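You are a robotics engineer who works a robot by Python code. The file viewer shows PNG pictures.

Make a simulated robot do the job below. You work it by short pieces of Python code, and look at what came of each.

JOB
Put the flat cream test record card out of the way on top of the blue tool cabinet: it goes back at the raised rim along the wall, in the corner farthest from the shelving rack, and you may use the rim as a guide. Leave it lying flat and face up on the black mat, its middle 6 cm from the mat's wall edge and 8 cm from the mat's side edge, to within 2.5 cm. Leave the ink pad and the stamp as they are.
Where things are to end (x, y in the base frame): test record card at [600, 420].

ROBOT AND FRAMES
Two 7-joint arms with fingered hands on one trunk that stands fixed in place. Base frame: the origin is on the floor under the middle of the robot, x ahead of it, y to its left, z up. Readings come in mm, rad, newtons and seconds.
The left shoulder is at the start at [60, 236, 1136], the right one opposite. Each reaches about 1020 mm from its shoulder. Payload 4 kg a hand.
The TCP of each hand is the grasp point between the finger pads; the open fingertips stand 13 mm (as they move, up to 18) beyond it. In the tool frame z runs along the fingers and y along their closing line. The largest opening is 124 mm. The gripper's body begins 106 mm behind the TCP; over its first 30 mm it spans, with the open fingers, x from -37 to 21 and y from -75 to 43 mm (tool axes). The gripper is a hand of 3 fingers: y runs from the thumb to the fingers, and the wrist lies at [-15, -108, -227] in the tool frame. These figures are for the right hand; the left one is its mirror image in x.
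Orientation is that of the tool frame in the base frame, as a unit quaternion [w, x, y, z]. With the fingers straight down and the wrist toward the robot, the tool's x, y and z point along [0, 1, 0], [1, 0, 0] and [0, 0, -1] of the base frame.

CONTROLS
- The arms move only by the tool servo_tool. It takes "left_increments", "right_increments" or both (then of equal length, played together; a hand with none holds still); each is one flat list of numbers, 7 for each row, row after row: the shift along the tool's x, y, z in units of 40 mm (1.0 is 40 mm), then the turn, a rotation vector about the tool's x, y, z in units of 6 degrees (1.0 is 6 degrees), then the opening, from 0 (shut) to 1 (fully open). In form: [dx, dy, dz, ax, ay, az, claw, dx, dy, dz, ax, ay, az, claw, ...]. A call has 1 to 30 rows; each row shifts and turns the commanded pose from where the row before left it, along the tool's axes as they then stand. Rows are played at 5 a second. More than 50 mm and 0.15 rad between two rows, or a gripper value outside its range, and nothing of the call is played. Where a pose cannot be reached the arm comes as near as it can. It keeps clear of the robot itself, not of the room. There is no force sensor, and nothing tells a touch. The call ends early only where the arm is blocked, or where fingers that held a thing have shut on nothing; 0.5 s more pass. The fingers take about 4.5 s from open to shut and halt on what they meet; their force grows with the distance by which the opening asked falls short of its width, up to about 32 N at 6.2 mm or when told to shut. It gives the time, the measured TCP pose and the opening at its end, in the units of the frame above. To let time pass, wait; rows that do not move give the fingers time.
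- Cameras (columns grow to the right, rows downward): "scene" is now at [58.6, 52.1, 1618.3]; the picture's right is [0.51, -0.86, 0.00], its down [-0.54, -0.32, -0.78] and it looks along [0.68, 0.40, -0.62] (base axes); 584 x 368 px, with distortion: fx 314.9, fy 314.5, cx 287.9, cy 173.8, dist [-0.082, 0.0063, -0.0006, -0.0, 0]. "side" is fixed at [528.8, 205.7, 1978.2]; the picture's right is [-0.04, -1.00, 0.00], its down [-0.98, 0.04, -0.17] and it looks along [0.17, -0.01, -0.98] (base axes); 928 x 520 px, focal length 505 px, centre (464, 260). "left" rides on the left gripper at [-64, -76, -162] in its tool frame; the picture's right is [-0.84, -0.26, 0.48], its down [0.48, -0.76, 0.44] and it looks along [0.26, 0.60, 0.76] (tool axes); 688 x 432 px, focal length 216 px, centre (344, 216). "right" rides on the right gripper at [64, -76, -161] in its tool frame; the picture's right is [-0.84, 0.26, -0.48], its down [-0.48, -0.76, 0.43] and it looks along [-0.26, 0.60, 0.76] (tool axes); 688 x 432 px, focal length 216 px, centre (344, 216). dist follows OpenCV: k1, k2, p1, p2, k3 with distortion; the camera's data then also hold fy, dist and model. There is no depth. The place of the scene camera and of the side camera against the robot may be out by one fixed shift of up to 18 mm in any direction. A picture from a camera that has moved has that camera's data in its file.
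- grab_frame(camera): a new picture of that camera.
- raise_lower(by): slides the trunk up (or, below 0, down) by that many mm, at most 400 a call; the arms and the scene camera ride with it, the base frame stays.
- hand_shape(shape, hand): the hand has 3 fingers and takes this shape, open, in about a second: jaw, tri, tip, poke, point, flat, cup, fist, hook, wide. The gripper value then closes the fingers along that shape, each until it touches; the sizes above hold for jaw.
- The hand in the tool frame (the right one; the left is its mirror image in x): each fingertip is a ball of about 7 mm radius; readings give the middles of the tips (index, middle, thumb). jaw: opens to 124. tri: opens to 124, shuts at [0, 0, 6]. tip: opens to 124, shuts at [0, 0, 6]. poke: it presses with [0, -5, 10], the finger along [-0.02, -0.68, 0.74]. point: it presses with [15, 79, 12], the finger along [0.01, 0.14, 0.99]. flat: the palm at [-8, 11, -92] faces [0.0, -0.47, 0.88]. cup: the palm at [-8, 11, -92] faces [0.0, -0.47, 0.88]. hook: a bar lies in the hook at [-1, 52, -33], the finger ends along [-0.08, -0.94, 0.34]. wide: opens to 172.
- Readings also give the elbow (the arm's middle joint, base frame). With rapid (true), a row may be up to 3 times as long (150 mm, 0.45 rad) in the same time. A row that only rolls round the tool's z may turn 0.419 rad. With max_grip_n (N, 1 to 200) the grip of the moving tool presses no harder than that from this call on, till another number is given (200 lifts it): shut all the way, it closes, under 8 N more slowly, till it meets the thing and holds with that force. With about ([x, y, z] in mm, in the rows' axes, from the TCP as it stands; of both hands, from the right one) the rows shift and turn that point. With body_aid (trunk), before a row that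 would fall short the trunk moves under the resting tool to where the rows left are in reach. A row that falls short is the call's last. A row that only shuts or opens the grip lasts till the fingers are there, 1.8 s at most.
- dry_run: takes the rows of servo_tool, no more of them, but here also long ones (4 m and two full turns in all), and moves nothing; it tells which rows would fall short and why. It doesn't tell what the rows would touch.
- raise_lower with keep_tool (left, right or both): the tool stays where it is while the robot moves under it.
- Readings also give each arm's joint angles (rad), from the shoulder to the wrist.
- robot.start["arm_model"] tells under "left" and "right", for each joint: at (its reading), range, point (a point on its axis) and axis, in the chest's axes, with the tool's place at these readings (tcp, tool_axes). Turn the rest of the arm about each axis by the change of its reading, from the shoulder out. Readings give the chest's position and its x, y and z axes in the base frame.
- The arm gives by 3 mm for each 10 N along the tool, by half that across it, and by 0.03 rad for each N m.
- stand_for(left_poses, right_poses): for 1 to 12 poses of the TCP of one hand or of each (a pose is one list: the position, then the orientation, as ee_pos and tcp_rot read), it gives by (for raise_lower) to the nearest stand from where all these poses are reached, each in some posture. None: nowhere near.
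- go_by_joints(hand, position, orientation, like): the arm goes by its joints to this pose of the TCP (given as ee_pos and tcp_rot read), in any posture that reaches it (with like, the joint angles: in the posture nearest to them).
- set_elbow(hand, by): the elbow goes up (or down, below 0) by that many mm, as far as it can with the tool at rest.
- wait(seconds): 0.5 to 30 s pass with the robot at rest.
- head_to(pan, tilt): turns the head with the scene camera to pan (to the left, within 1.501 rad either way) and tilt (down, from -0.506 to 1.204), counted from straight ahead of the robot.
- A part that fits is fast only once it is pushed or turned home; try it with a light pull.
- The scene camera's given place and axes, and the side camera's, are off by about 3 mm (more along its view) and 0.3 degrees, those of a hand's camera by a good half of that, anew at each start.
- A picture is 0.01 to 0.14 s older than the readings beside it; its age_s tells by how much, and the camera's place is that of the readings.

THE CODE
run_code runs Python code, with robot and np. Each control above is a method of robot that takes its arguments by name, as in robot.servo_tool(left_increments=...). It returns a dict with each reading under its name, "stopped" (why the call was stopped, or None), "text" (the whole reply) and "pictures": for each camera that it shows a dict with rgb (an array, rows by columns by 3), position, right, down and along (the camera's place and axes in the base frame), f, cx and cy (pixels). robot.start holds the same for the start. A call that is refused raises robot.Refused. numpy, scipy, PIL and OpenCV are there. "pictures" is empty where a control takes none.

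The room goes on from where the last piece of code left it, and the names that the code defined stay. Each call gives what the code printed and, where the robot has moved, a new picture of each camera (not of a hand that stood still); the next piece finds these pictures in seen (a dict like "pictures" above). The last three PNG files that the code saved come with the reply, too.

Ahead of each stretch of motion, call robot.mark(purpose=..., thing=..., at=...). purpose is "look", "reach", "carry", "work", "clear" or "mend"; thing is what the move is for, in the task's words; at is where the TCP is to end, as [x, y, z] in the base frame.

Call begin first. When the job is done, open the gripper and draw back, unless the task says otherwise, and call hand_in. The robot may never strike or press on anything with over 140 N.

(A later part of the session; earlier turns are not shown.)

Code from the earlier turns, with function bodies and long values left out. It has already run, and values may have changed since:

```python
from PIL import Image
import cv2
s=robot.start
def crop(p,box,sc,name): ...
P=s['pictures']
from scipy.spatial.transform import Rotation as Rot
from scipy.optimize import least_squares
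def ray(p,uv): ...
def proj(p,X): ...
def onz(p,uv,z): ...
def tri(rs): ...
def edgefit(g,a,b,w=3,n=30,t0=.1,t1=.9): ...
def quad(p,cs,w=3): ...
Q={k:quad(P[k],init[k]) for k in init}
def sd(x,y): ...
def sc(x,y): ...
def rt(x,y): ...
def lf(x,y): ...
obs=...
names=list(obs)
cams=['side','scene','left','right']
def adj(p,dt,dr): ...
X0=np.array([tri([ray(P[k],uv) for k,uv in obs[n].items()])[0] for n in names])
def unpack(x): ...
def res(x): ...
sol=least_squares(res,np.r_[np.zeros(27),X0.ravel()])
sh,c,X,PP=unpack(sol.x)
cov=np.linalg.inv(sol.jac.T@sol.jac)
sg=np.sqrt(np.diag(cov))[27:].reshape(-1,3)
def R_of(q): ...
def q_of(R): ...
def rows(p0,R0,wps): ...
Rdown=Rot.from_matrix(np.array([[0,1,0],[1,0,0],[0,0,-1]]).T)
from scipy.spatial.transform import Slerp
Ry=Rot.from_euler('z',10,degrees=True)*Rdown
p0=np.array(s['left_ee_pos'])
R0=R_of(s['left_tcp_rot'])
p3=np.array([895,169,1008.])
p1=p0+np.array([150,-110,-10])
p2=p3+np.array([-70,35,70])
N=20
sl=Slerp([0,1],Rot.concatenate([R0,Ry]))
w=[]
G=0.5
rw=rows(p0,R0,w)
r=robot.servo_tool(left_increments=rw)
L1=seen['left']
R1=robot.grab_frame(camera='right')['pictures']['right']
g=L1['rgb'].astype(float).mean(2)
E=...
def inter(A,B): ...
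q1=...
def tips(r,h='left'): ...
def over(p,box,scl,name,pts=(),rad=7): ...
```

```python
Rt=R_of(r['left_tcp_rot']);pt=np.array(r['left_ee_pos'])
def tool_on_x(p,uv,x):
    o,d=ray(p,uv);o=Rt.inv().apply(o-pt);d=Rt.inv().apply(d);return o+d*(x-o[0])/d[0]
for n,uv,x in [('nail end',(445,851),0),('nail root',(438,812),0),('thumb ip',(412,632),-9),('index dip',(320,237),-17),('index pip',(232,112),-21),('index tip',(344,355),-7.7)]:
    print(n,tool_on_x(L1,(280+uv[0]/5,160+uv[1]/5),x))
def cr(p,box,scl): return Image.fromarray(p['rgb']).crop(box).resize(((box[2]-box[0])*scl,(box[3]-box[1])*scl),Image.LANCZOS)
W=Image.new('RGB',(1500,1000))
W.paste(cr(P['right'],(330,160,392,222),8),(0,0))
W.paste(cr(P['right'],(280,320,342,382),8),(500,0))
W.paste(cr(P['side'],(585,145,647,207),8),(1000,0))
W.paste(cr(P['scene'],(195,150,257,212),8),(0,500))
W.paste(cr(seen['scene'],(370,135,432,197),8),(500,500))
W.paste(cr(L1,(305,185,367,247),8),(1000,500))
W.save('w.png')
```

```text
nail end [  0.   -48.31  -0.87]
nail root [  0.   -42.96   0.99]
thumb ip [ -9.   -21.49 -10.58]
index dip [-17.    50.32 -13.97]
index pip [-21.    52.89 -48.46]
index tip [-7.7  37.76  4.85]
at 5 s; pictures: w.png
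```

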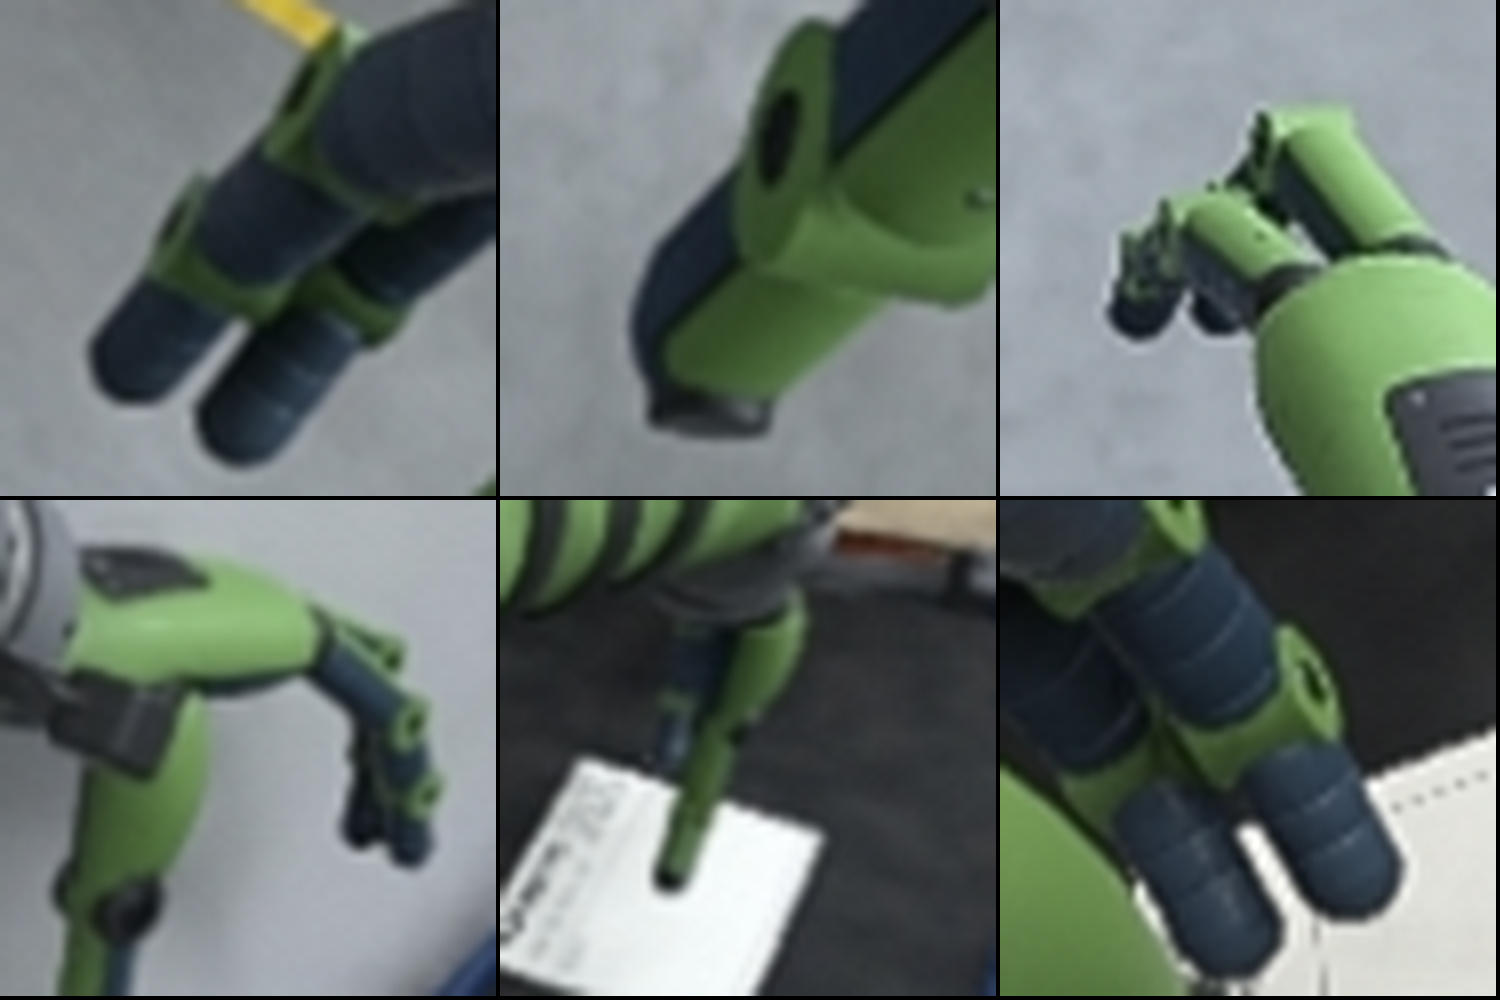

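```python
cmd=p3.copy()
def go(path,g=None,R=None):
    global cmd,r
    w=[(p,Ry,G if g is None else g) for p in path]
    r=robot.servo_tool(left_increments=rows(cmd,Ry,w)); cmd=np.array(path[-1],float)
    print('stopped',r['stopped'],'cmd',cmd)
    for k in ('t','left_ee_pos','left_tcp_rot','left_opening','left_fingertips','left_joint angles','left_elbow','chest position'): print(k,r[k])
    print(tips(r))
    return r
tgt=cmd+np.array([2,0,-38.])
robot.mark(purpose='reach',thing='test record card',at=tgt.tolist())
go([cmd+(tgt-cmd)*u for u in (.12,.36,.6,.78,.89,.95,1)])
L2=robot.grab_frame(camera='left')['pictures']['left']
over(L2,(260,160,500,432),4,'l.png',tips(r))
```

```text
stopped None cmd [897. 169. 970.]
t 7.1
left_ee_pos [897.3, 166.3, 973.0]
left_tcp_rot [-0.001, 0.641, 0.767, 0.0]
left_opening 61.6
left_fingertips [[-7.5, 37.9, 5.1], [9.3, 38.4, 5.3], [-0.8, -38.2, 5.2]]
left_joint angles [0.033, 1.133, 0.394, 0.86, -1.192, 0.812, 0.801]
left_elbow [433.4, 278.7, 1264.8]
chest position [2.7, -0.7, 1137.4]
[[935.92 165.66 967.84]
 [933.43 182.28 967.67]
 [859.84 158.74 967.85]]
at 7 s; pictures: scene, left, side, l.png
```

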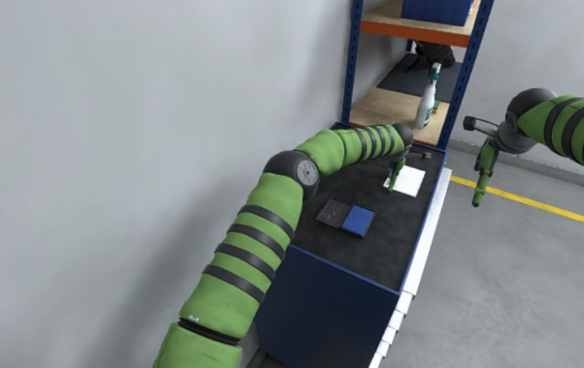

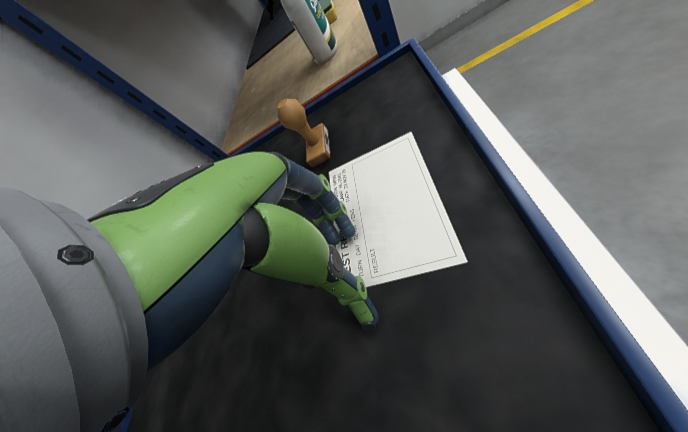

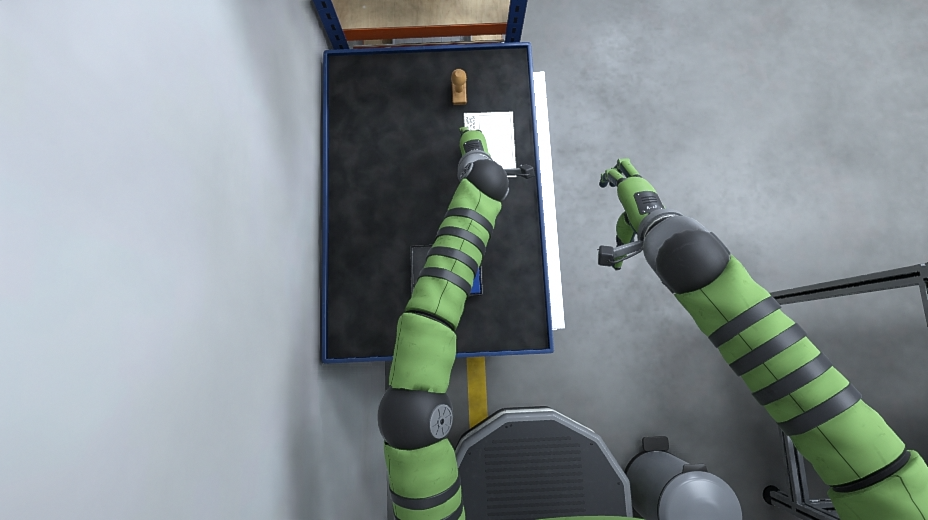

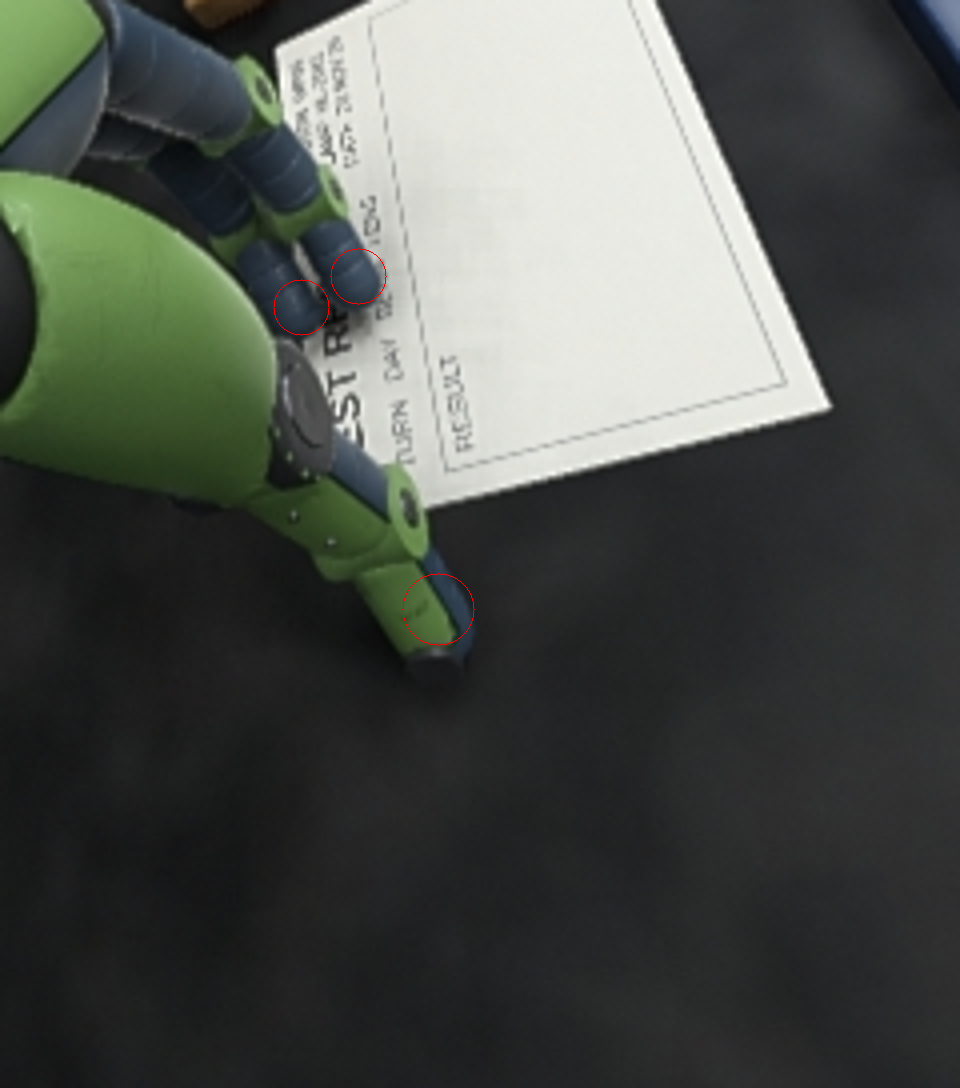

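```python
S2=robot.grab_frame(camera='side')['pictures']['side'];R2=robot.grab_frame(camera='right')['pictures']['right']
L2=robot.grab_frame(camera='left')['pictures']['left']
g=L2['rgb'].astype(float).mean(2)
E={'near':edgefit(g,(370,286),(467,262)),'front':edgefit(g,(467,262),(411,132)),'far':edgefit(g,(411,132),(329,171))}
q2=np.array([(328.5,171.5),inter(E['far'],E['front']),inter(E['near'],E['front'])])
for z in (960,961.5,963):
    C=np.array([onz(L2,u+.5,z) for u in q2]);print(z,C.tolist(),np.linalg.norm(C-np.roll(C,-1,0),axis=1),(C[0]+C[2])/2)
over(R2,(120,40,340,240),5,'r.png',tips(r))
over(S2,(400,40,560,220),5,'s.png')
for x in (915,925,935,945,955):
    print(x,robot.dry_run(left_increments=rows(cmd,Ry,[(cmd+[0,0,15],Ry,.5),((x,130,985),Ry,.5),((x,130,970),Ry,.5)]))['text'])
```

```text
960 [[1030.8892241112133, 186.53720254027644, 960.0], [1031.0766406616956, 80.01297953074776, 960.0], [880.6091202134733, 80.6933084960187, 960.0]] [106.52 150.47 183.81] [955.75 133.62 960.  ]
961.5 [[1029.202991426502, 185.7249187578809, 961.5], [1029.3888061261255, 80.11115919287812, 961.5], [880.2073328612214, 80.78567338066811, 961.5]] [105.61 149.18 182.24] [954.71 133.26 961.5 ]
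963 [[1027.5167587417907, 184.91263497548542, 963.0], [1027.7009715905554, 80.20933885500847, 963.0], [879.8055455089695, 80.87803826531753, 963.0]] [104.7  147.9  180.67] [953.66 132.9  963.  ]
915 every row is in reach
left fingertips at the last pose, as now bent (base frame): [[953.0, 128.0, 967.0], [950.0, 145.0, 967.0], [876.0, 122.0, 966.0]]
925 every row is in reach
left fingertips at the last pose, as now bent (base frame): [[963.0, 128.0, 967.0], [960.0, 145.0, 967.0], [886.0, 122.0, 966.0]]
935 left hand would fall short: row 2 (row 2: the arm is stretched; short by 3.0 mm and 0.0 rad; another posture of the arm reaches the last pose; with body_aid the robot looks for a place from which the rows are in reach)
left fingertips at the last pose, as now bent (base frame): [[973.0, 128.0, 967.0], [970.0, 145.0, 967.0], [896.0, 122.0, 966.0]]
945 left hand would fall short: row 2, 3 (row 2: the arm is stretched; short by 15.0 mm and 0.0 rad; no clear posture reaches the last pose from here; it does with the tool turned by [0.087, -0.524, 0.0] rad about the base axes; with body_aid the robot looks for a place from which the rows are in reach)
left fingertips at the last pose, as now bent (base frame): [[983.0, 128.0, 967.0], [980.0, 145.0, 967.0], [906.0, 122.0, 966.0]]
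955 left hand would fall short: row 2, 3 (row 2: the arm is stretched; short by 25.0 mm and 0.0 rad; no clear posture reaches the last pose from here; it does with the tool turned by [0.087, -0.524, 0.0] rad about the base axes; with body_aid the robot looks for a place from which the rows are in reach)
left fingertips at the last pose, as now bent (base frame): [[993.0, 128.0, 967.0], [990.0, 145.0, 967.0], [916.0, 122.0, 966.0]]
at 7 s; pictures: scene, side, r.png, s.png
```

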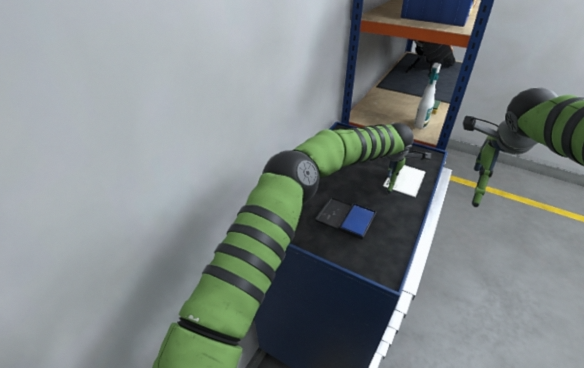

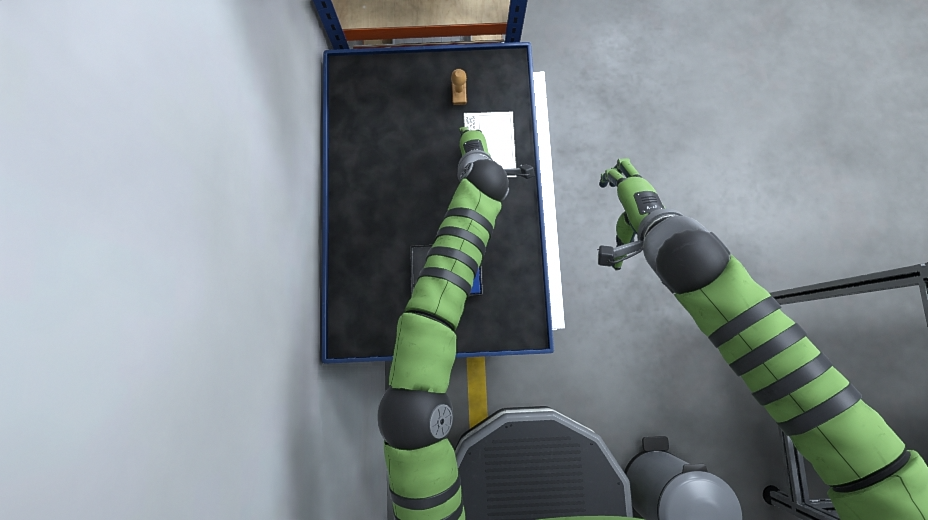

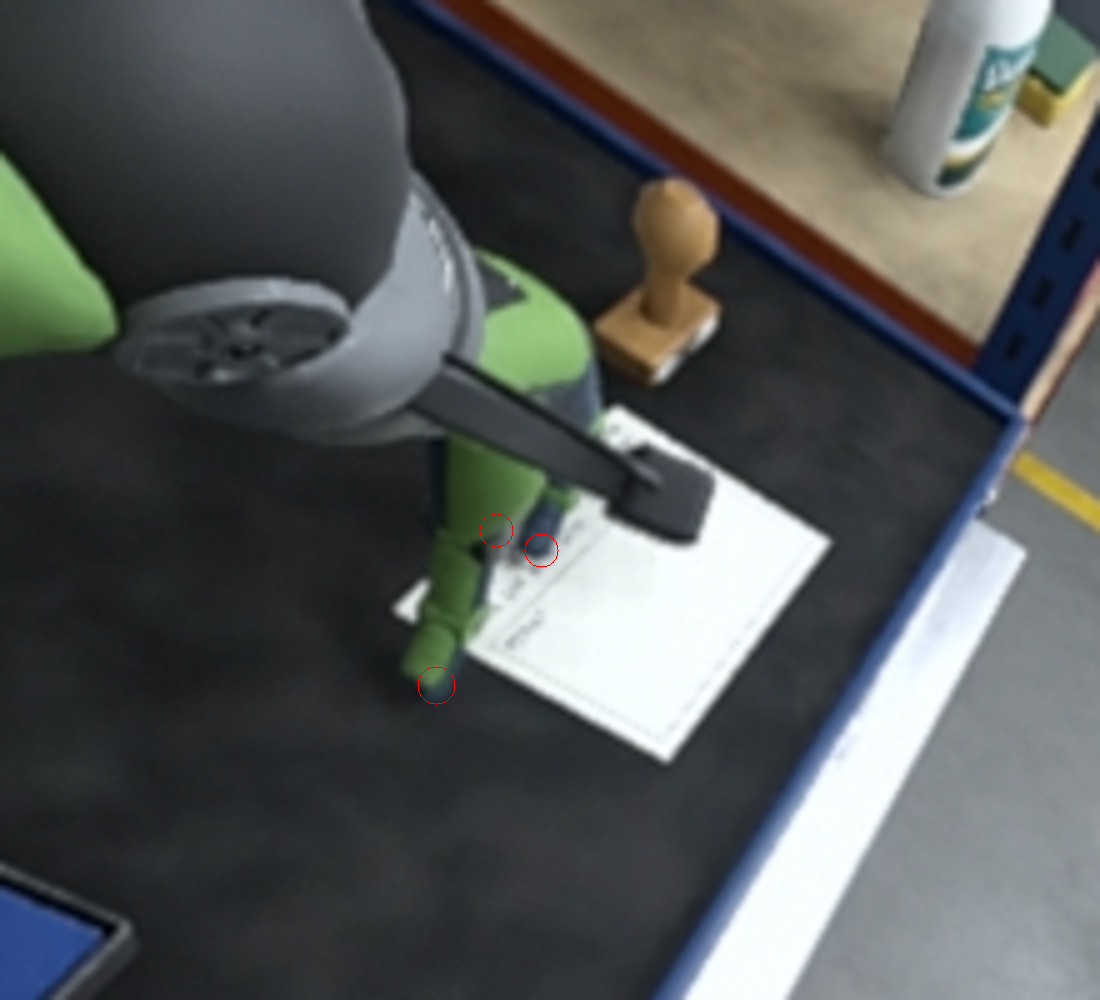

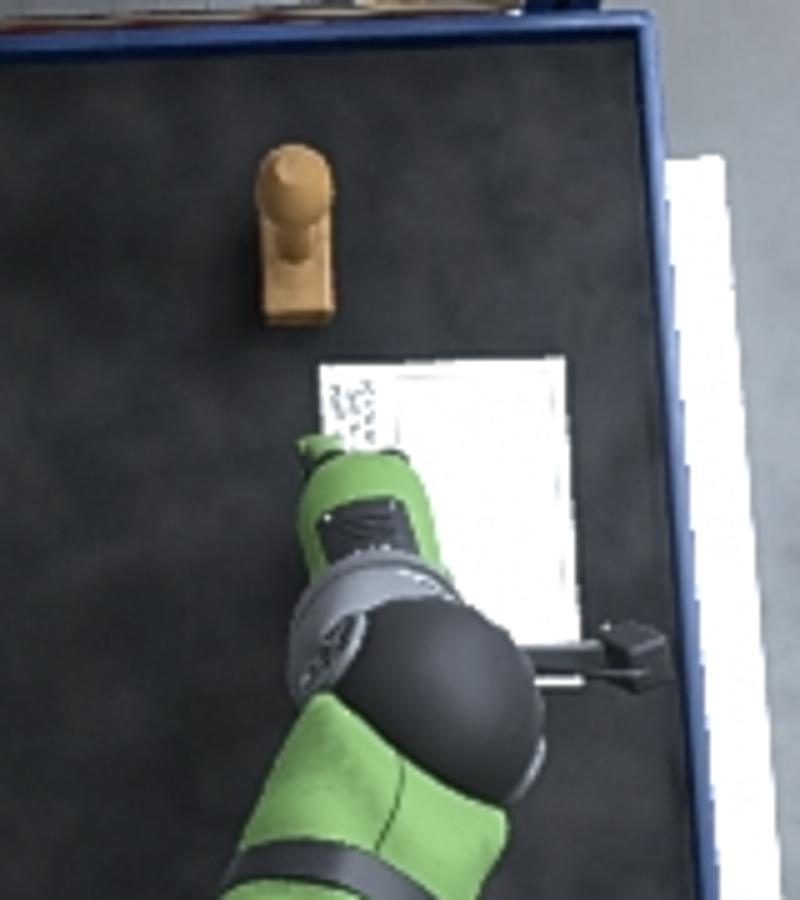

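```python
a=cmd.copy(); b=np.array([917,132,970.])
us=[0,.06,.25,.5,.75,.93,1,1,1,1]; zs=[5,12,16,17,16,13,9,5,2,0]
gs=[.5,.42,.35,.29,.25,.25,.25,.25,.25,.25]
w=[(a+(b-a)*u+[0,0,z],Ry,g_) for u,z,g_ in zip(us,zs,gs)]
rw=rows(cmd,Ry,w); d=robot.dry_run(left_increments=rw); print(d['text'])
assert 'every row' in d['text']
robot.mark(purpose='mend',thing='test record card',at=b.tolist())
r=robot.servo_tool(left_increments=rw); cmd=b; G=.25
print(r['text']);print(tips(r))
L3=robot.grab_frame(camera='left')['pictures']['left']
over(L3,(260,130,500,370),4,'l.png',tips(r))
R3=robot.grab_frame(camera='right')['pictures']['right']
over(R3,(140,80,320,220),6,'r.png')
```

```text
every row is in reach
left fingertips at the last pose, as now bent (base frame): [[955.0, 130.0, 967.0], [952.0, 147.0, 967.0], [878.0, 124.0, 966.0]]
t: 9.7
left_ee_pos: [916.6, 131.2, 975.0]
left_tcp_rot: [-0.001, 0.641, 0.767, -0.001]
left_opening: 30.7
left_shape: jaw
left_fingertips: [[-8.1, 23.0, 4.9], [9.5, 22.4, 4.8], [-0.2, -23.1, 8.2]]
left_joint angles: [-0.049, 1.264, 0.408, 0.616, -1.147, 0.89, 0.705]
left_elbow: [452.2, 231.3, 1229.2]
right_ee_pos: [716.2, -43.5, 1184.0]
right_tcp_rot: [-0.001, 0.707, 0.707, -0.001]
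right_opening: 123.8
right_shape: jaw
right_fingertips: [[8.2, 69.0, 4.5], [-8.9, 68.8, 5.1], [0.1, -68.8, 1.2]]
right_joint angles: [-0.567, 0.583, -0.185, 1.407, -0.642, 0.763, 0.702]
right_elbow: [276.7, -222.3, 1474.5]
left joints allow a turn about the tool's z of: [0.698, -0.349]
trunk travel left (down, up): [-499.0, 91.0]
chest position: [2.7, -0.8, 1137.4]
chest axes: [[1.0, 0.0, -0.0028], [0.0, 1.0, -0.0001], [0.0028, 0.0001, 1.0]]
head pan, tilt: [0.532, 0.668]
[[940.66 127.31 970.03]
 [936.94 144.53 970.14]
 [893.88 126.9  966.87]]
at 10 s; pictures: scene, left, side, l.png, r.png
```

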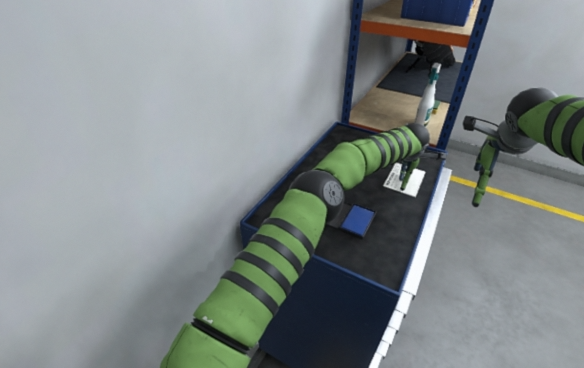

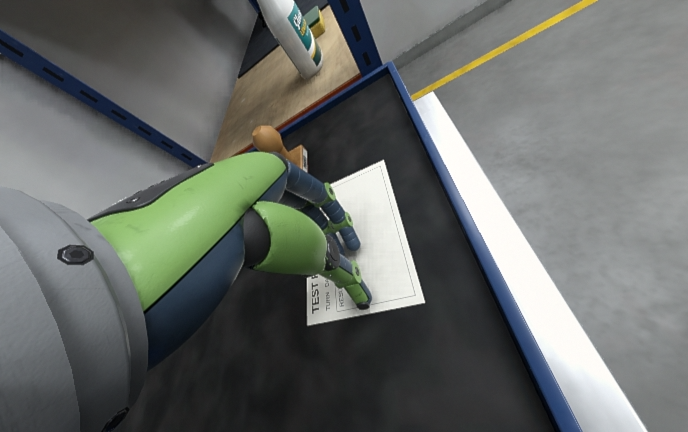

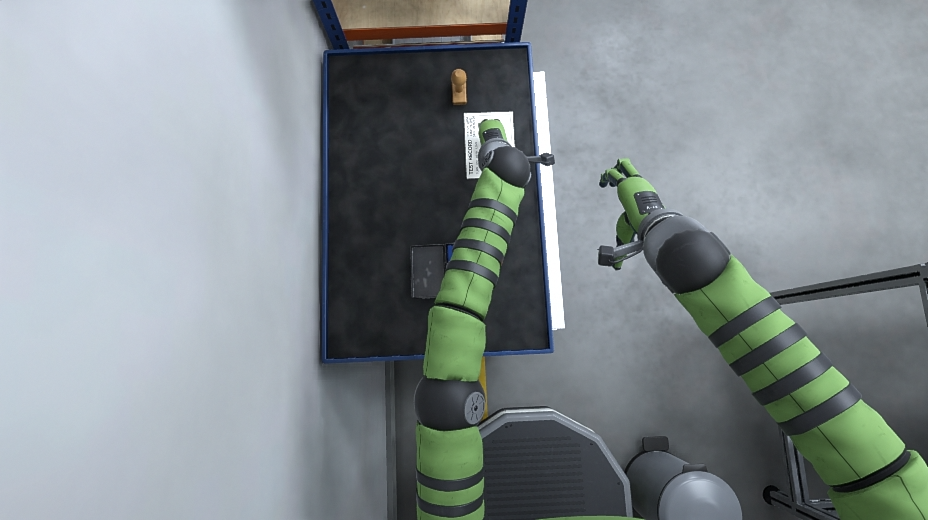

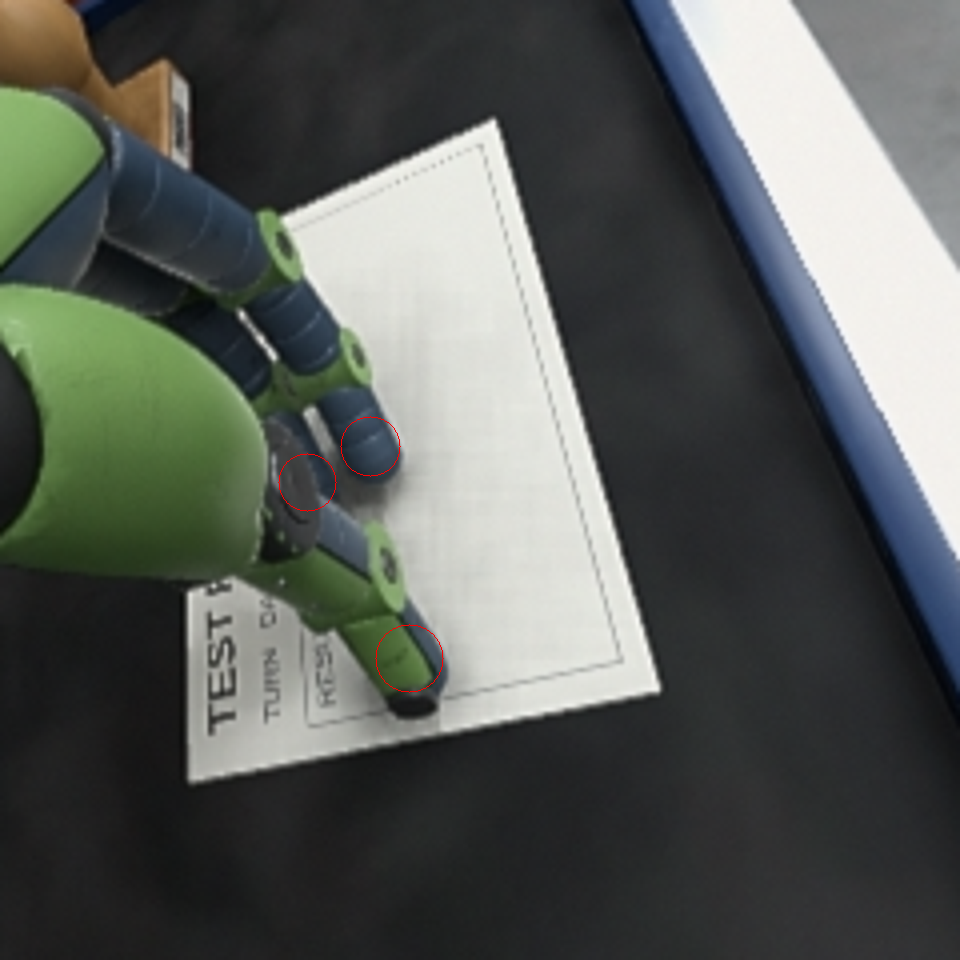

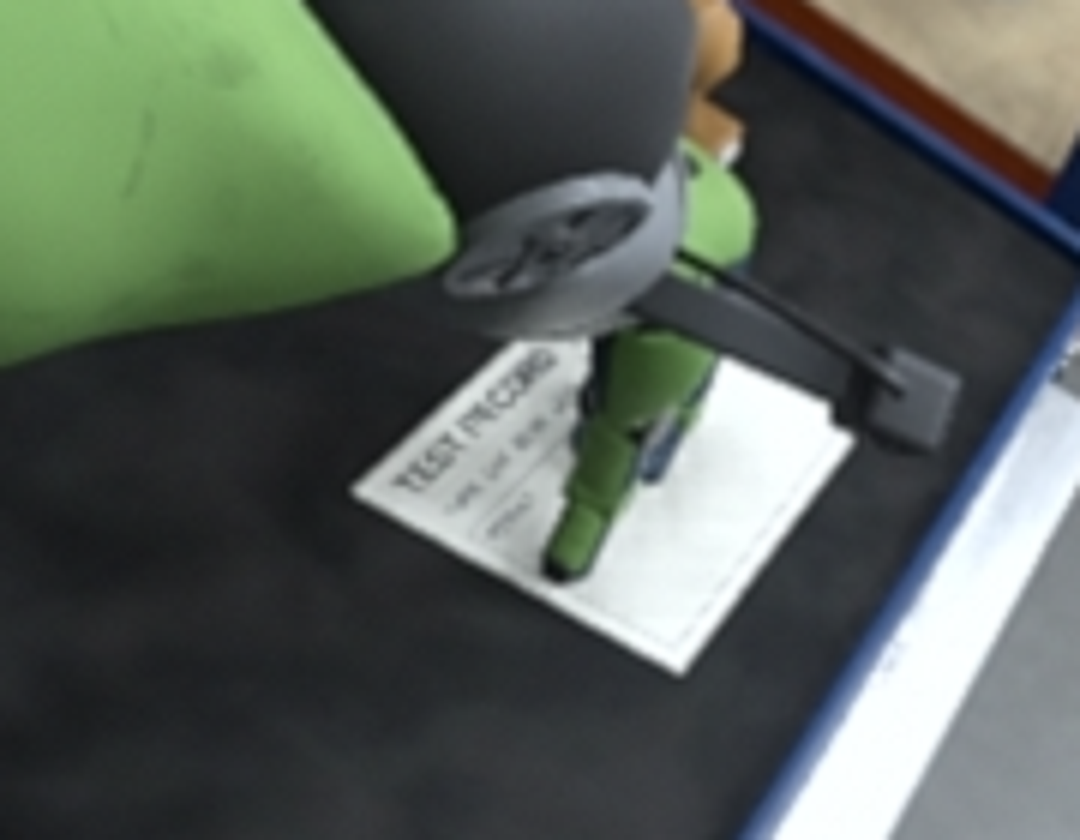

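```python
def card_corners(c,th,z):
    Rm=np.array([[np.cos(th),-np.sin(th)],[np.sin(th),np.cos(th)]])
    return np.c_[np.array([[-74,52.5],[74,52.5],[74,-52.5],[-74,-52.5]])@Rm.T+c,np.full(4,z)]
def topview(p,z,x0,x1,y0,y1,sc=2):
    xs=np.arange(x1,x0,-1/sc);ys=np.arange(y1,y0,-1/sc)
    XX,YY=np.meshgrid(xs,ys,indexing='ij');uv=proj(p,np.c_[XX.ravel(),YY.ravel(),np.full(XX.size,z)])-.5
    return cv2.remap(p['rgb'],uv[:,0].reshape(XX.shape).astype(np.float32),uv[:,1].reshape(XX.shape).astype(np.float32),cv2.INTER_LINEAR)
def findcard(p,z=962,thr=140):
    im=topview(p,z,522,1100,50,479); m=(im.min(2)>thr).astype(np.uint8)
    m=cv2.morphologyEx(m,cv2.MORPH_CLOSE,np.ones((7,7)))
    n,lab,st,_=cv2.connectedComponentsWithStats(m);k=1+np.argmax(st[1:,4])
    i,j=np.where(lab==k);pts=np.c_[1100-i/2,479-j/2].astype(np.float32)
    (cx,cy),(a,b),an=cv2.minAreaRect(pts)
    if a<b:a,b,an=b,a,an-90
    return np.array([cx,cy,a,b,(an+90)%180-90])
print(findcard(L3),findcard(R3))
Rc=Ry
def play(w):
    global cmd,Rc,r
    rw=rows(cmd,Rc,w); d=robot.dry_run(left_increments=rw); assert 'every row' in d['text'],d['text']
    r=robot.servo_tool(left_increments=rw); cmd=np.array(w[-1][0],float);Rc=w[-1][1]
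    print('stopped',r['stopped'],'cmd',cmd)
    for k in ('t','left_ee_pos','left_tcp_rot','left_opening','left_fingertips','left_joint angles','left_elbow','chest position'): print(k,r[k])
    print(tips(r))
a=cmd.copy();b=np.array([872,185,970.]);N=8;w=[]
for i in range(1,N+1):
    t=i/N;u=t*t*(3-2*t); w.append((a+(b-a)*u,Ry*Rot.from_euler('x',3.5*min(1,u*1.6),degrees=True),G))
print(w[-1][1].apply(np.array(r['left_fingertips'])))
robot.mark(purpose='carry',thing='test record card',at=[563,418,973])
play(w)
L4=robot.grab_frame(camera='left')['pictures']['left'];print(findcard(L4))
over(L4,(260,130,500,370),4,'l.png',tips(r))
```

```text
[953.76 133.13 148.09 104.64  -0.43] [950.5 135.5 139.  107.    0. ]
[[ 23.72  -4.04  -6.29]
 [ 20.08  13.19  -6.16]
 [-23.16  -4.29  -6.77]]
stopped None cmd [872. 185. 970.]
t 11.7
left_ee_pos [871.1, 183.0, 975.4]
left_tcp_rot [-0.016, 0.643, 0.766, -0.022]
left_opening 31.4
left_fingertips [[-8.1, 23.0, 4.9], [9.5, 22.4, 4.8], [1.1, -24.4, 8.3]]
left_joint angles [0.065, 1.065, 0.384, 0.967, -1.14, 0.81, 0.792]
left_elbow [424.5, 300.3, 1286.6]
chest position [2.5, -0.6, 1137.4]
[[894.86 178.94 969.29]
 [891.23 196.17 969.36]
 [846.48 179.76 968.43]]
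[908.95 183.68 147.26 104.21  -1.51]
at 12 s; pictures: scene, left, side, l.png
```

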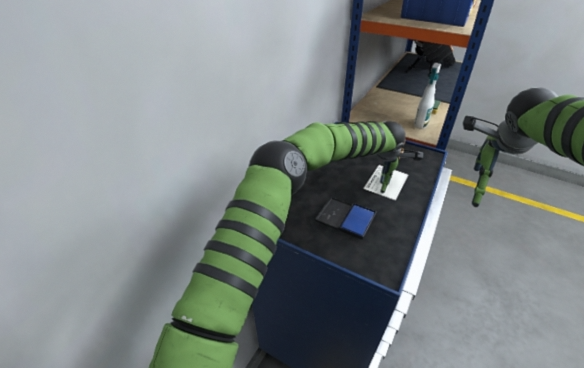

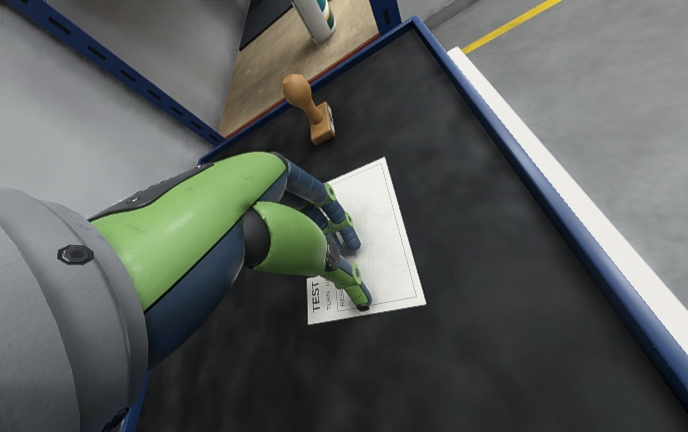

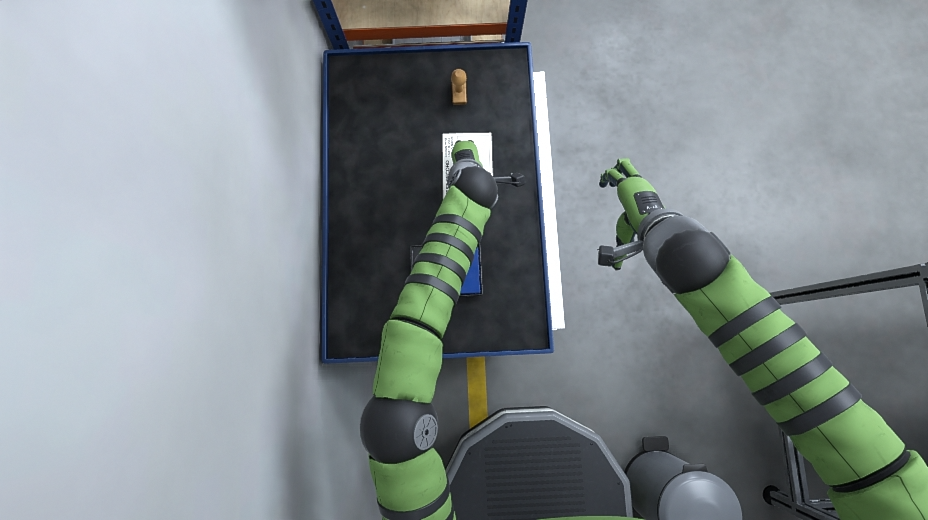

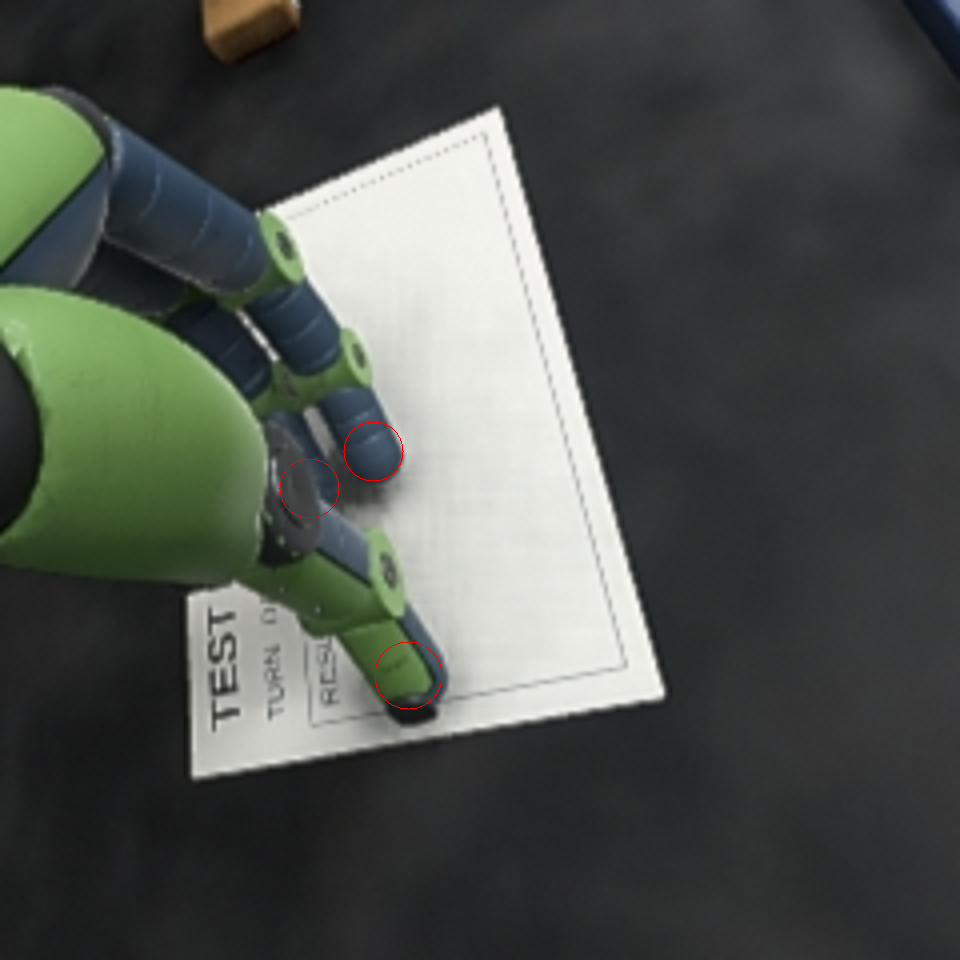

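```python
M=s['arm_model']['left']
def fk(q,ch=np.array([2.6,-.6,1137.])):
    R=np.eye(3);t=np.zeros(3);pts=[];ax=[]
    for i in range(7):
        p=np.array(M['point'][i]);a=np.array(M['axis'][i]);a=a/np.linalg.norm(a)
        pts.append(R@p+t+ch);ax.append(R@a)
        Ri=Rot.from_rotvec(a*(q[i]-M['at'][i])).as_matrix()
        t=t+R@(p-Ri@p);R=R@Ri
    return R@np.array(M['tcp'])+t+ch,Rot.from_matrix(R@np.array(M['tool_axes']).T),np.array(pts),np.array(ax)
def ik(q,p,R):
    q=np.array(q,float)
    for _ in range(30):
        p_,R_,pts,ax=fk(q);e=np.r_[(p-p_)/1000,(R*R_.inv()).as_rotvec()]
        if np.linalg.norm(e)<1e-5:break
        J=np.r_[np.cross(ax,p_-pts).T/1000,ax.T];q+=J.T@np.linalg.solve(J@J.T+1e-5*np.eye(6),e)
    return q
def swivel(q):
    _,_,pts,_=fk(q);S,E_,W_=pts[1],pts[3],pts[5];d=(W_-S)/np.linalg.norm(W_-S);n=np.cross([0,0,1],d);n/=np.linalg.norm(n);u=np.cross(d,n)
    return np.degrees(np.arctan2((E_-S)@n,(E_-S)@u))
q=np.array(s['left_joint angles']);print('start',swivel(q))
for i in range(1,21):
    t=i/20;u=t*t*(3-2*t);q=ik(q,(1-u)**3*p0+3*u*(1-u)**2*p1+3*u*u*(1-u)*p2+u**3*p3,sl(u))
print('minnorm',q,swivel(q))
for qq in ([0.009, 1.093, 0.386, 0.84, -1.133, 0.855, 0.75],[0.033, 1.133, 0.394, 0.86, -1.192, 0.812, 0.801],[-0.049, 1.264, 0.408, 0.616, -1.147, 0.89, 0.705],r['left_joint angles']):
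    print(qq,swivel(qq),fk(qq)[0],fk(qq)[2][3])
q=np.array(r['left_joint angles'])
for p in [(855,230),(840,280),(828,330),(810,380),(770,408),(720,413),(670,415),(620,417),(563,418)]:
    q=ik(q,np.array([*p,975.]),Rc);print(p,q,round(swivel(q)),fk(q)[2][3],fk(q)[2][5])
```

```text
start 23.32391120806187
minnorm [ 0.04  1.12  0.47  0.83 -1.21  0.87  0.76] 43.87874786527409
[0.009, 1.093, 0.386, 0.84, -1.133, 0.855, 0.75] 39.63926384124449 [ 892.85  166.94 1014.46] [ 430.63  274.86 1283.37]
[0.033, 1.133, 0.394, 0.86, -1.192, 0.812, 0.801] 40.30954057427602 [895.19 167.56 977.39] [ 436.5   278.05 1266.47]
[-0.049, 1.264, 0.408, 0.616, -1.147, 0.89, 0.705] 42.0394275459799 [915.1  129.71 977.25] [ 449.47  230.89 1230.46]
[0.065, 1.065, 0.384, 0.967, -1.14, 0.81, 0.792] 39.17751646175677 [870.46 180.98 978.19] [ 426.35  297.65 1285.99]
(855, 230) [ 0.15  1.    0.39  1.06 -1.13  0.77  0.77] 39 [ 413.06  331.92 1298.91] [ 760.19  228.65 1207.9 ]
(840, 280) [ 0.23  0.94  0.4   1.14 -1.12  0.72  0.73] 38 [ 396.58  364.75 1310.39] [ 745.19  278.65 1207.9 ]
(828, 330) [ 0.32  0.89  0.42  1.18 -1.1   0.69  0.65] 39 [ 381.39  393.57 1314.97] [ 733.2   328.65 1207.9 ]
(810, 380) [ 0.41  0.85  0.44  1.23 -1.07  0.66  0.58] 39 [ 361.96  422.1  1320.95] [ 715.2   378.65 1207.9 ]
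(770, 408) [ 0.49  0.75  0.44  1.39 -1.08  0.59  0.6 ] 37 [ 330.12  443.23 1345.87] [ 675.2   406.65 1207.9 ]
(720, 413) [ 0.53  0.63  0.4   1.59 -1.12  0.5   0.69] 33 [ 295.47  449.06 1379.16] [ 625.2   411.65 1207.9 ]
(670, 415) [ 0.55  0.52  0.36  1.77 -1.18  0.41  0.77] 30 [ 262.26  447.28 1408.87] [ 575.19  413.65 1207.9 ]
(620, 417) [ 0.56  0.41  0.32  1.93 -1.25  0.33  0.86] 27 [ 229.7   440.83 1434.82] [ 525.19  415.66 1207.9 ]
(563, 418) [ 0.56  0.29  0.25  2.1  -1.37  0.24  0.99] 23 [ 193.23  428.88 1460.27] [ 468.19  416.66 1207.89]
at 12 s; pictures: none, as the robot has not moved
```

```python
robot.mark(purpose='carry',thing='test record card',at=[563,418,973])
r=robot.set_elbow(hand='left',by=30);print(r['text'])
q=np.array(r['left_joint angles']);print(swivel(q))
for p in [(855,230),(840,280),(828,330),(810,380),(770,408),(720,413),(670,415),(620,417),(563,418)]:
    q=ik(q,np.array([*p,975.]),Rc);print(p,q,round(swivel(q)),fk(q)[2][3],fk(q)[2][5])
print(findcard(robot.grab_frame(camera='left')['pictures']['left']))
print(robot.dry_run(left_increments=[0,0,0,0,0,0,G])['text']);print(tips(r))
```

```text
t: 13.0
left_ee_pos: [870.6, 183.8, 973.7]
left_tcp_rot: [-0.016, 0.643, 0.765, -0.023]
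left_opening: 31.0
left_shape: jaw
left_fingertips: [[-8.1, 23.0, 4.9], [9.5, 22.4, 4.8], [0.0, -23.7, 8.3]]
left_joint angles: [-0.119, 1.035, -0.033, 0.963, -0.7, 0.677, 0.632]
left_elbow: [418.9, 250.9, 1310.2]
right_ee_pos: [716.2, -43.4, 1184.0]
right_tcp_rot: [0.0, 0.707, 0.707, -0.002]
right_opening: 123.8
right_shape: jaw
right_fingertips: [[8.2, 69.0, 4.5], [-8.9, 68.8, 5.1], [0.1, -68.8, 1.2]]
right_joint angles: [-0.565, 0.583, -0.183, 1.403, -0.641, 0.766, 0.7]
right_elbow: [275.0, -221.9, 1469.7]
trunk travel left (down, up): [-499.0, 91.0]
chest position: [3.2, 0.0, 1135.3]
chest axes: [[1.0, 0.0001, -0.0026], [-0.0001, 1.0, -0.0002], [0.0026, 0.0002, 1.0]]
head pan, tilt: [0.532, 0.668]
18.380777174365267
(855, 230) [-0.06  0.97 -0.03  1.06 -0.7   0.63  0.59] 19 [ 409.99  282.87 1325.66] [ 760.2   228.65 1207.9 ]
(840, 280) [ 0.02  0.9  -0.02  1.14 -0.7   0.58  0.54] 19 [ 397.03  314.05 1338.18] [ 745.2   278.64 1207.9 ]
(828, 330) [ 0.1   0.86  0.01  1.18 -0.68  0.55  0.46] 21 [ 385.41  344.15 1343.  ] [ 733.2   328.64 1207.9 ]
(810, 380) [ 0.2   0.81  0.05  1.23 -0.66  0.52  0.38] 22 [ 369.51  374.28 1349.06] [ 715.2   378.64 1207.9 ]
(770, 408) [ 0.25  0.71  0.04  1.39 -0.67  0.45  0.37] 21 [ 340.97  393.22 1373.9 ] [ 675.2   406.64 1207.9 ]
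(720, 413) [ 0.24  0.6  -0.01  1.59 -0.71  0.35  0.42] 19 [ 308.76  396.4  1405.59] [ 625.2   411.64 1207.9 ]
(670, 415) [ 0.21  0.49 -0.08  1.77 -0.76  0.26  0.47] 17 [ 277.49  394.42 1432.51] [ 575.2   413.64 1207.9 ]
(620, 417) [ 0.16  0.4  -0.17  1.93 -0.82  0.18  0.53] 15 [ 246.55  389.88 1455.16] [ 525.2   415.64 1207.9 ]
(563, 418) [ 0.06  0.3  -0.33  2.1  -0.91  0.1   0.61] 13 [ 211.94  380.66 1477.13] [ 468.2   416.65 1207.9 ]
[910.63 182.59 148.95 105.09  -1.47]
every row is in reach
left fingertips at the last pose, as now bent (base frame): [[894.0, 180.0, 966.0], [891.0, 197.0, 966.0], [847.0, 180.0, 966.0]]
[[894.35 179.7  967.57]
 [890.74 196.93 967.61]
 [846.84 179.61 966.74]]
at 13 s; pictures: scene, side
```

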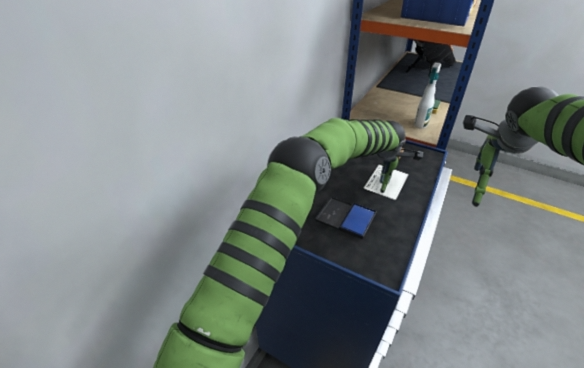

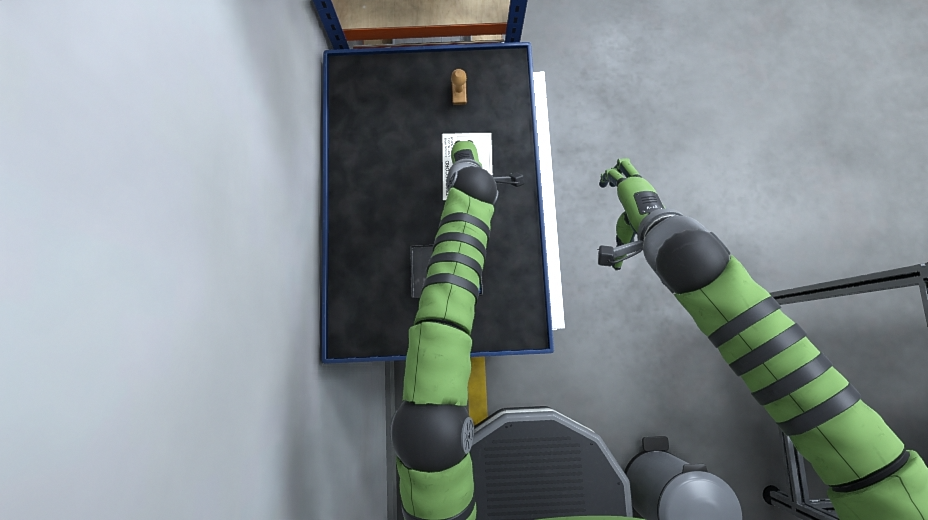

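```python
def bez(Pts,N):
    Pts=np.array(Pts,float);u=np.linspace(0,1,400)[:,None]
    B=(1-u)**3*Pts[0]+3*u*(1-u)**2*Pts[1]+3*u*u*(1-u)*Pts[2]+u**3*Pts[3]
    sL=np.r_[0,np.cumsum(np.linalg.norm(np.diff(B,axis=0),axis=1))]
    k=np.arange(N)+.5;v=np.minimum(1,np.minimum(k,N-k)/3.5);f=np.cumsum(v)/v.sum()
    return np.array([np.interp(f*sL[-1],sL,B[:,i]) for i in range(3)]).T,f
path,f=bez([cmd,(835,280,970),(855,411,970),(745,411,970)],20)
cn=path[:,:2]+[-37,-54];print('gap to ink pad',np.linalg.norm(np.maximum(cn-[742,312],0),axis=1).min())
Rb=Rc
robot.mark(purpose='carry',thing='test record card',at=[563,418,973])
play([(p,Rot.from_euler('z',1.4*u,degrees=True)*Rb,G) for p,u in zip(path,f)])
print(swivel(r['left_joint angles']))
L5=robot.grab_frame(camera='left')['pictures']['left'];print(findcard(L5))
```

```text
gap to ink pad 35.359735747590214
stopped None cmd [745. 411. 970.]
t 17.6
left_ee_pos [743.9, 412.1, 973.8]
left_tcp_rot [-0.014, 0.633, 0.774, -0.022]
left_opening 31.1
left_fingertips [[-8.1, 23.0, 4.9], [9.5, 22.4, 4.8], [0.0, -23.7, 8.3]]
left_joint angles [0.199, 0.635, -0.045, 1.511, -0.667, 0.374, 0.417]
left_elbow [322.2, 389.2, 1395.2]
chest position [1.9, 0.9, 1134.9]
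[[767.78 408.64 967.77]
 [763.7  425.77 967.79]
 [720.29 407.27 966.74]]
18.076169320808212
[784.25 395.75 147.5   84.5    0.  ]
at 18 s; pictures: scene, left, side
```

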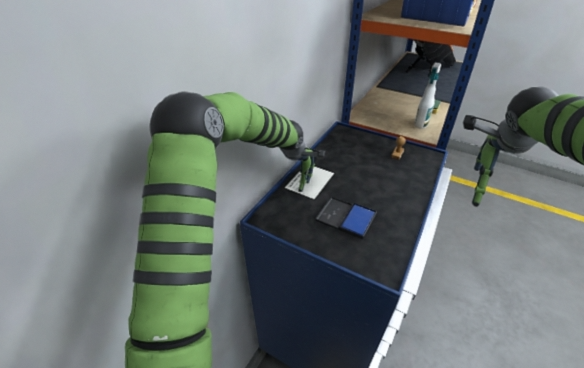

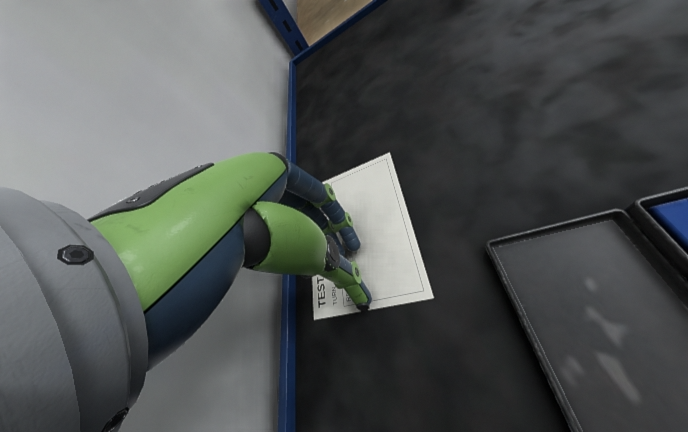

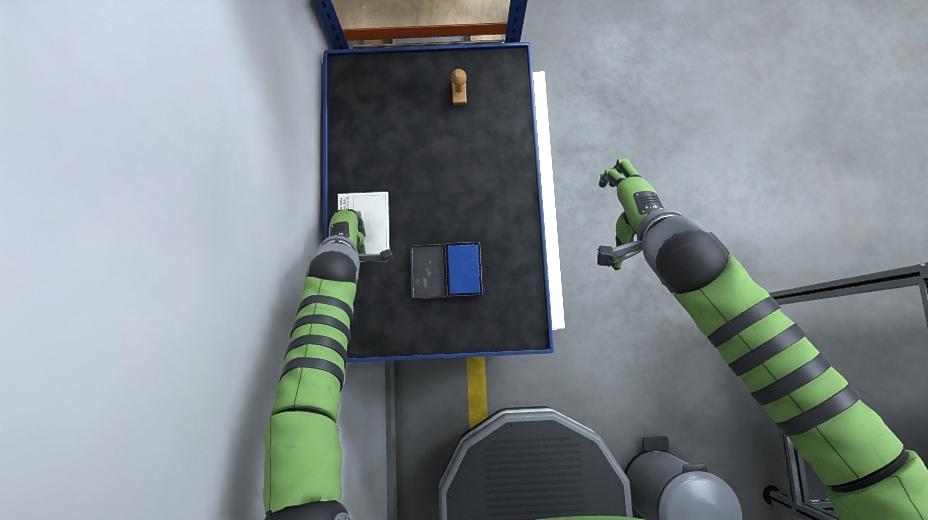

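```python
g=L5['rgb'].astype(float).mean(2)
E={'near':edgefit(g,(313,320),(434,298)),'front':edgefit(g,(434,298),(389,152)),'far':edgefit(g,(389,152),(330,179)),'wall':edgefit(g,(312,280),(313,320))}
q5=np.array([inter(E['near'],E['wall']),inter(E['far'],E['front']),inter(E['near'],E['front'])])
C=np.array([onz(L5,u+.5,962) for u in q5]);print(C,np.linalg.norm(C-np.roll(C,-1,0),axis=1),(C[0]+C[1])/2)
print([onz(L5,u,961.5) for u in [(296,400),(296.5,300),(297,120)]])
print('mat corner (side, adjusted)',onz(PP['side'],sd(107,1356)+.5,970))
Image.fromarray(topview(L5,962,600,900,250,520,3)).save('t.png')
```

```text
[[709.93 458.23 962.  ]
 [858.3  353.55 962.  ]
 [710.46 353.1  962.  ]] [181.58 147.83 105.13] [784.12 405.89 962.  ]
[array([654.37, 478.38, 961.5 ]), array([730.41, 477.8 , 961.5 ]), array([1002.83,  476.55,  961.5 ])]
mat corner (side, adjusted) [519.14 480.34 970.  ]
at 18 s; pictures: t.png
```

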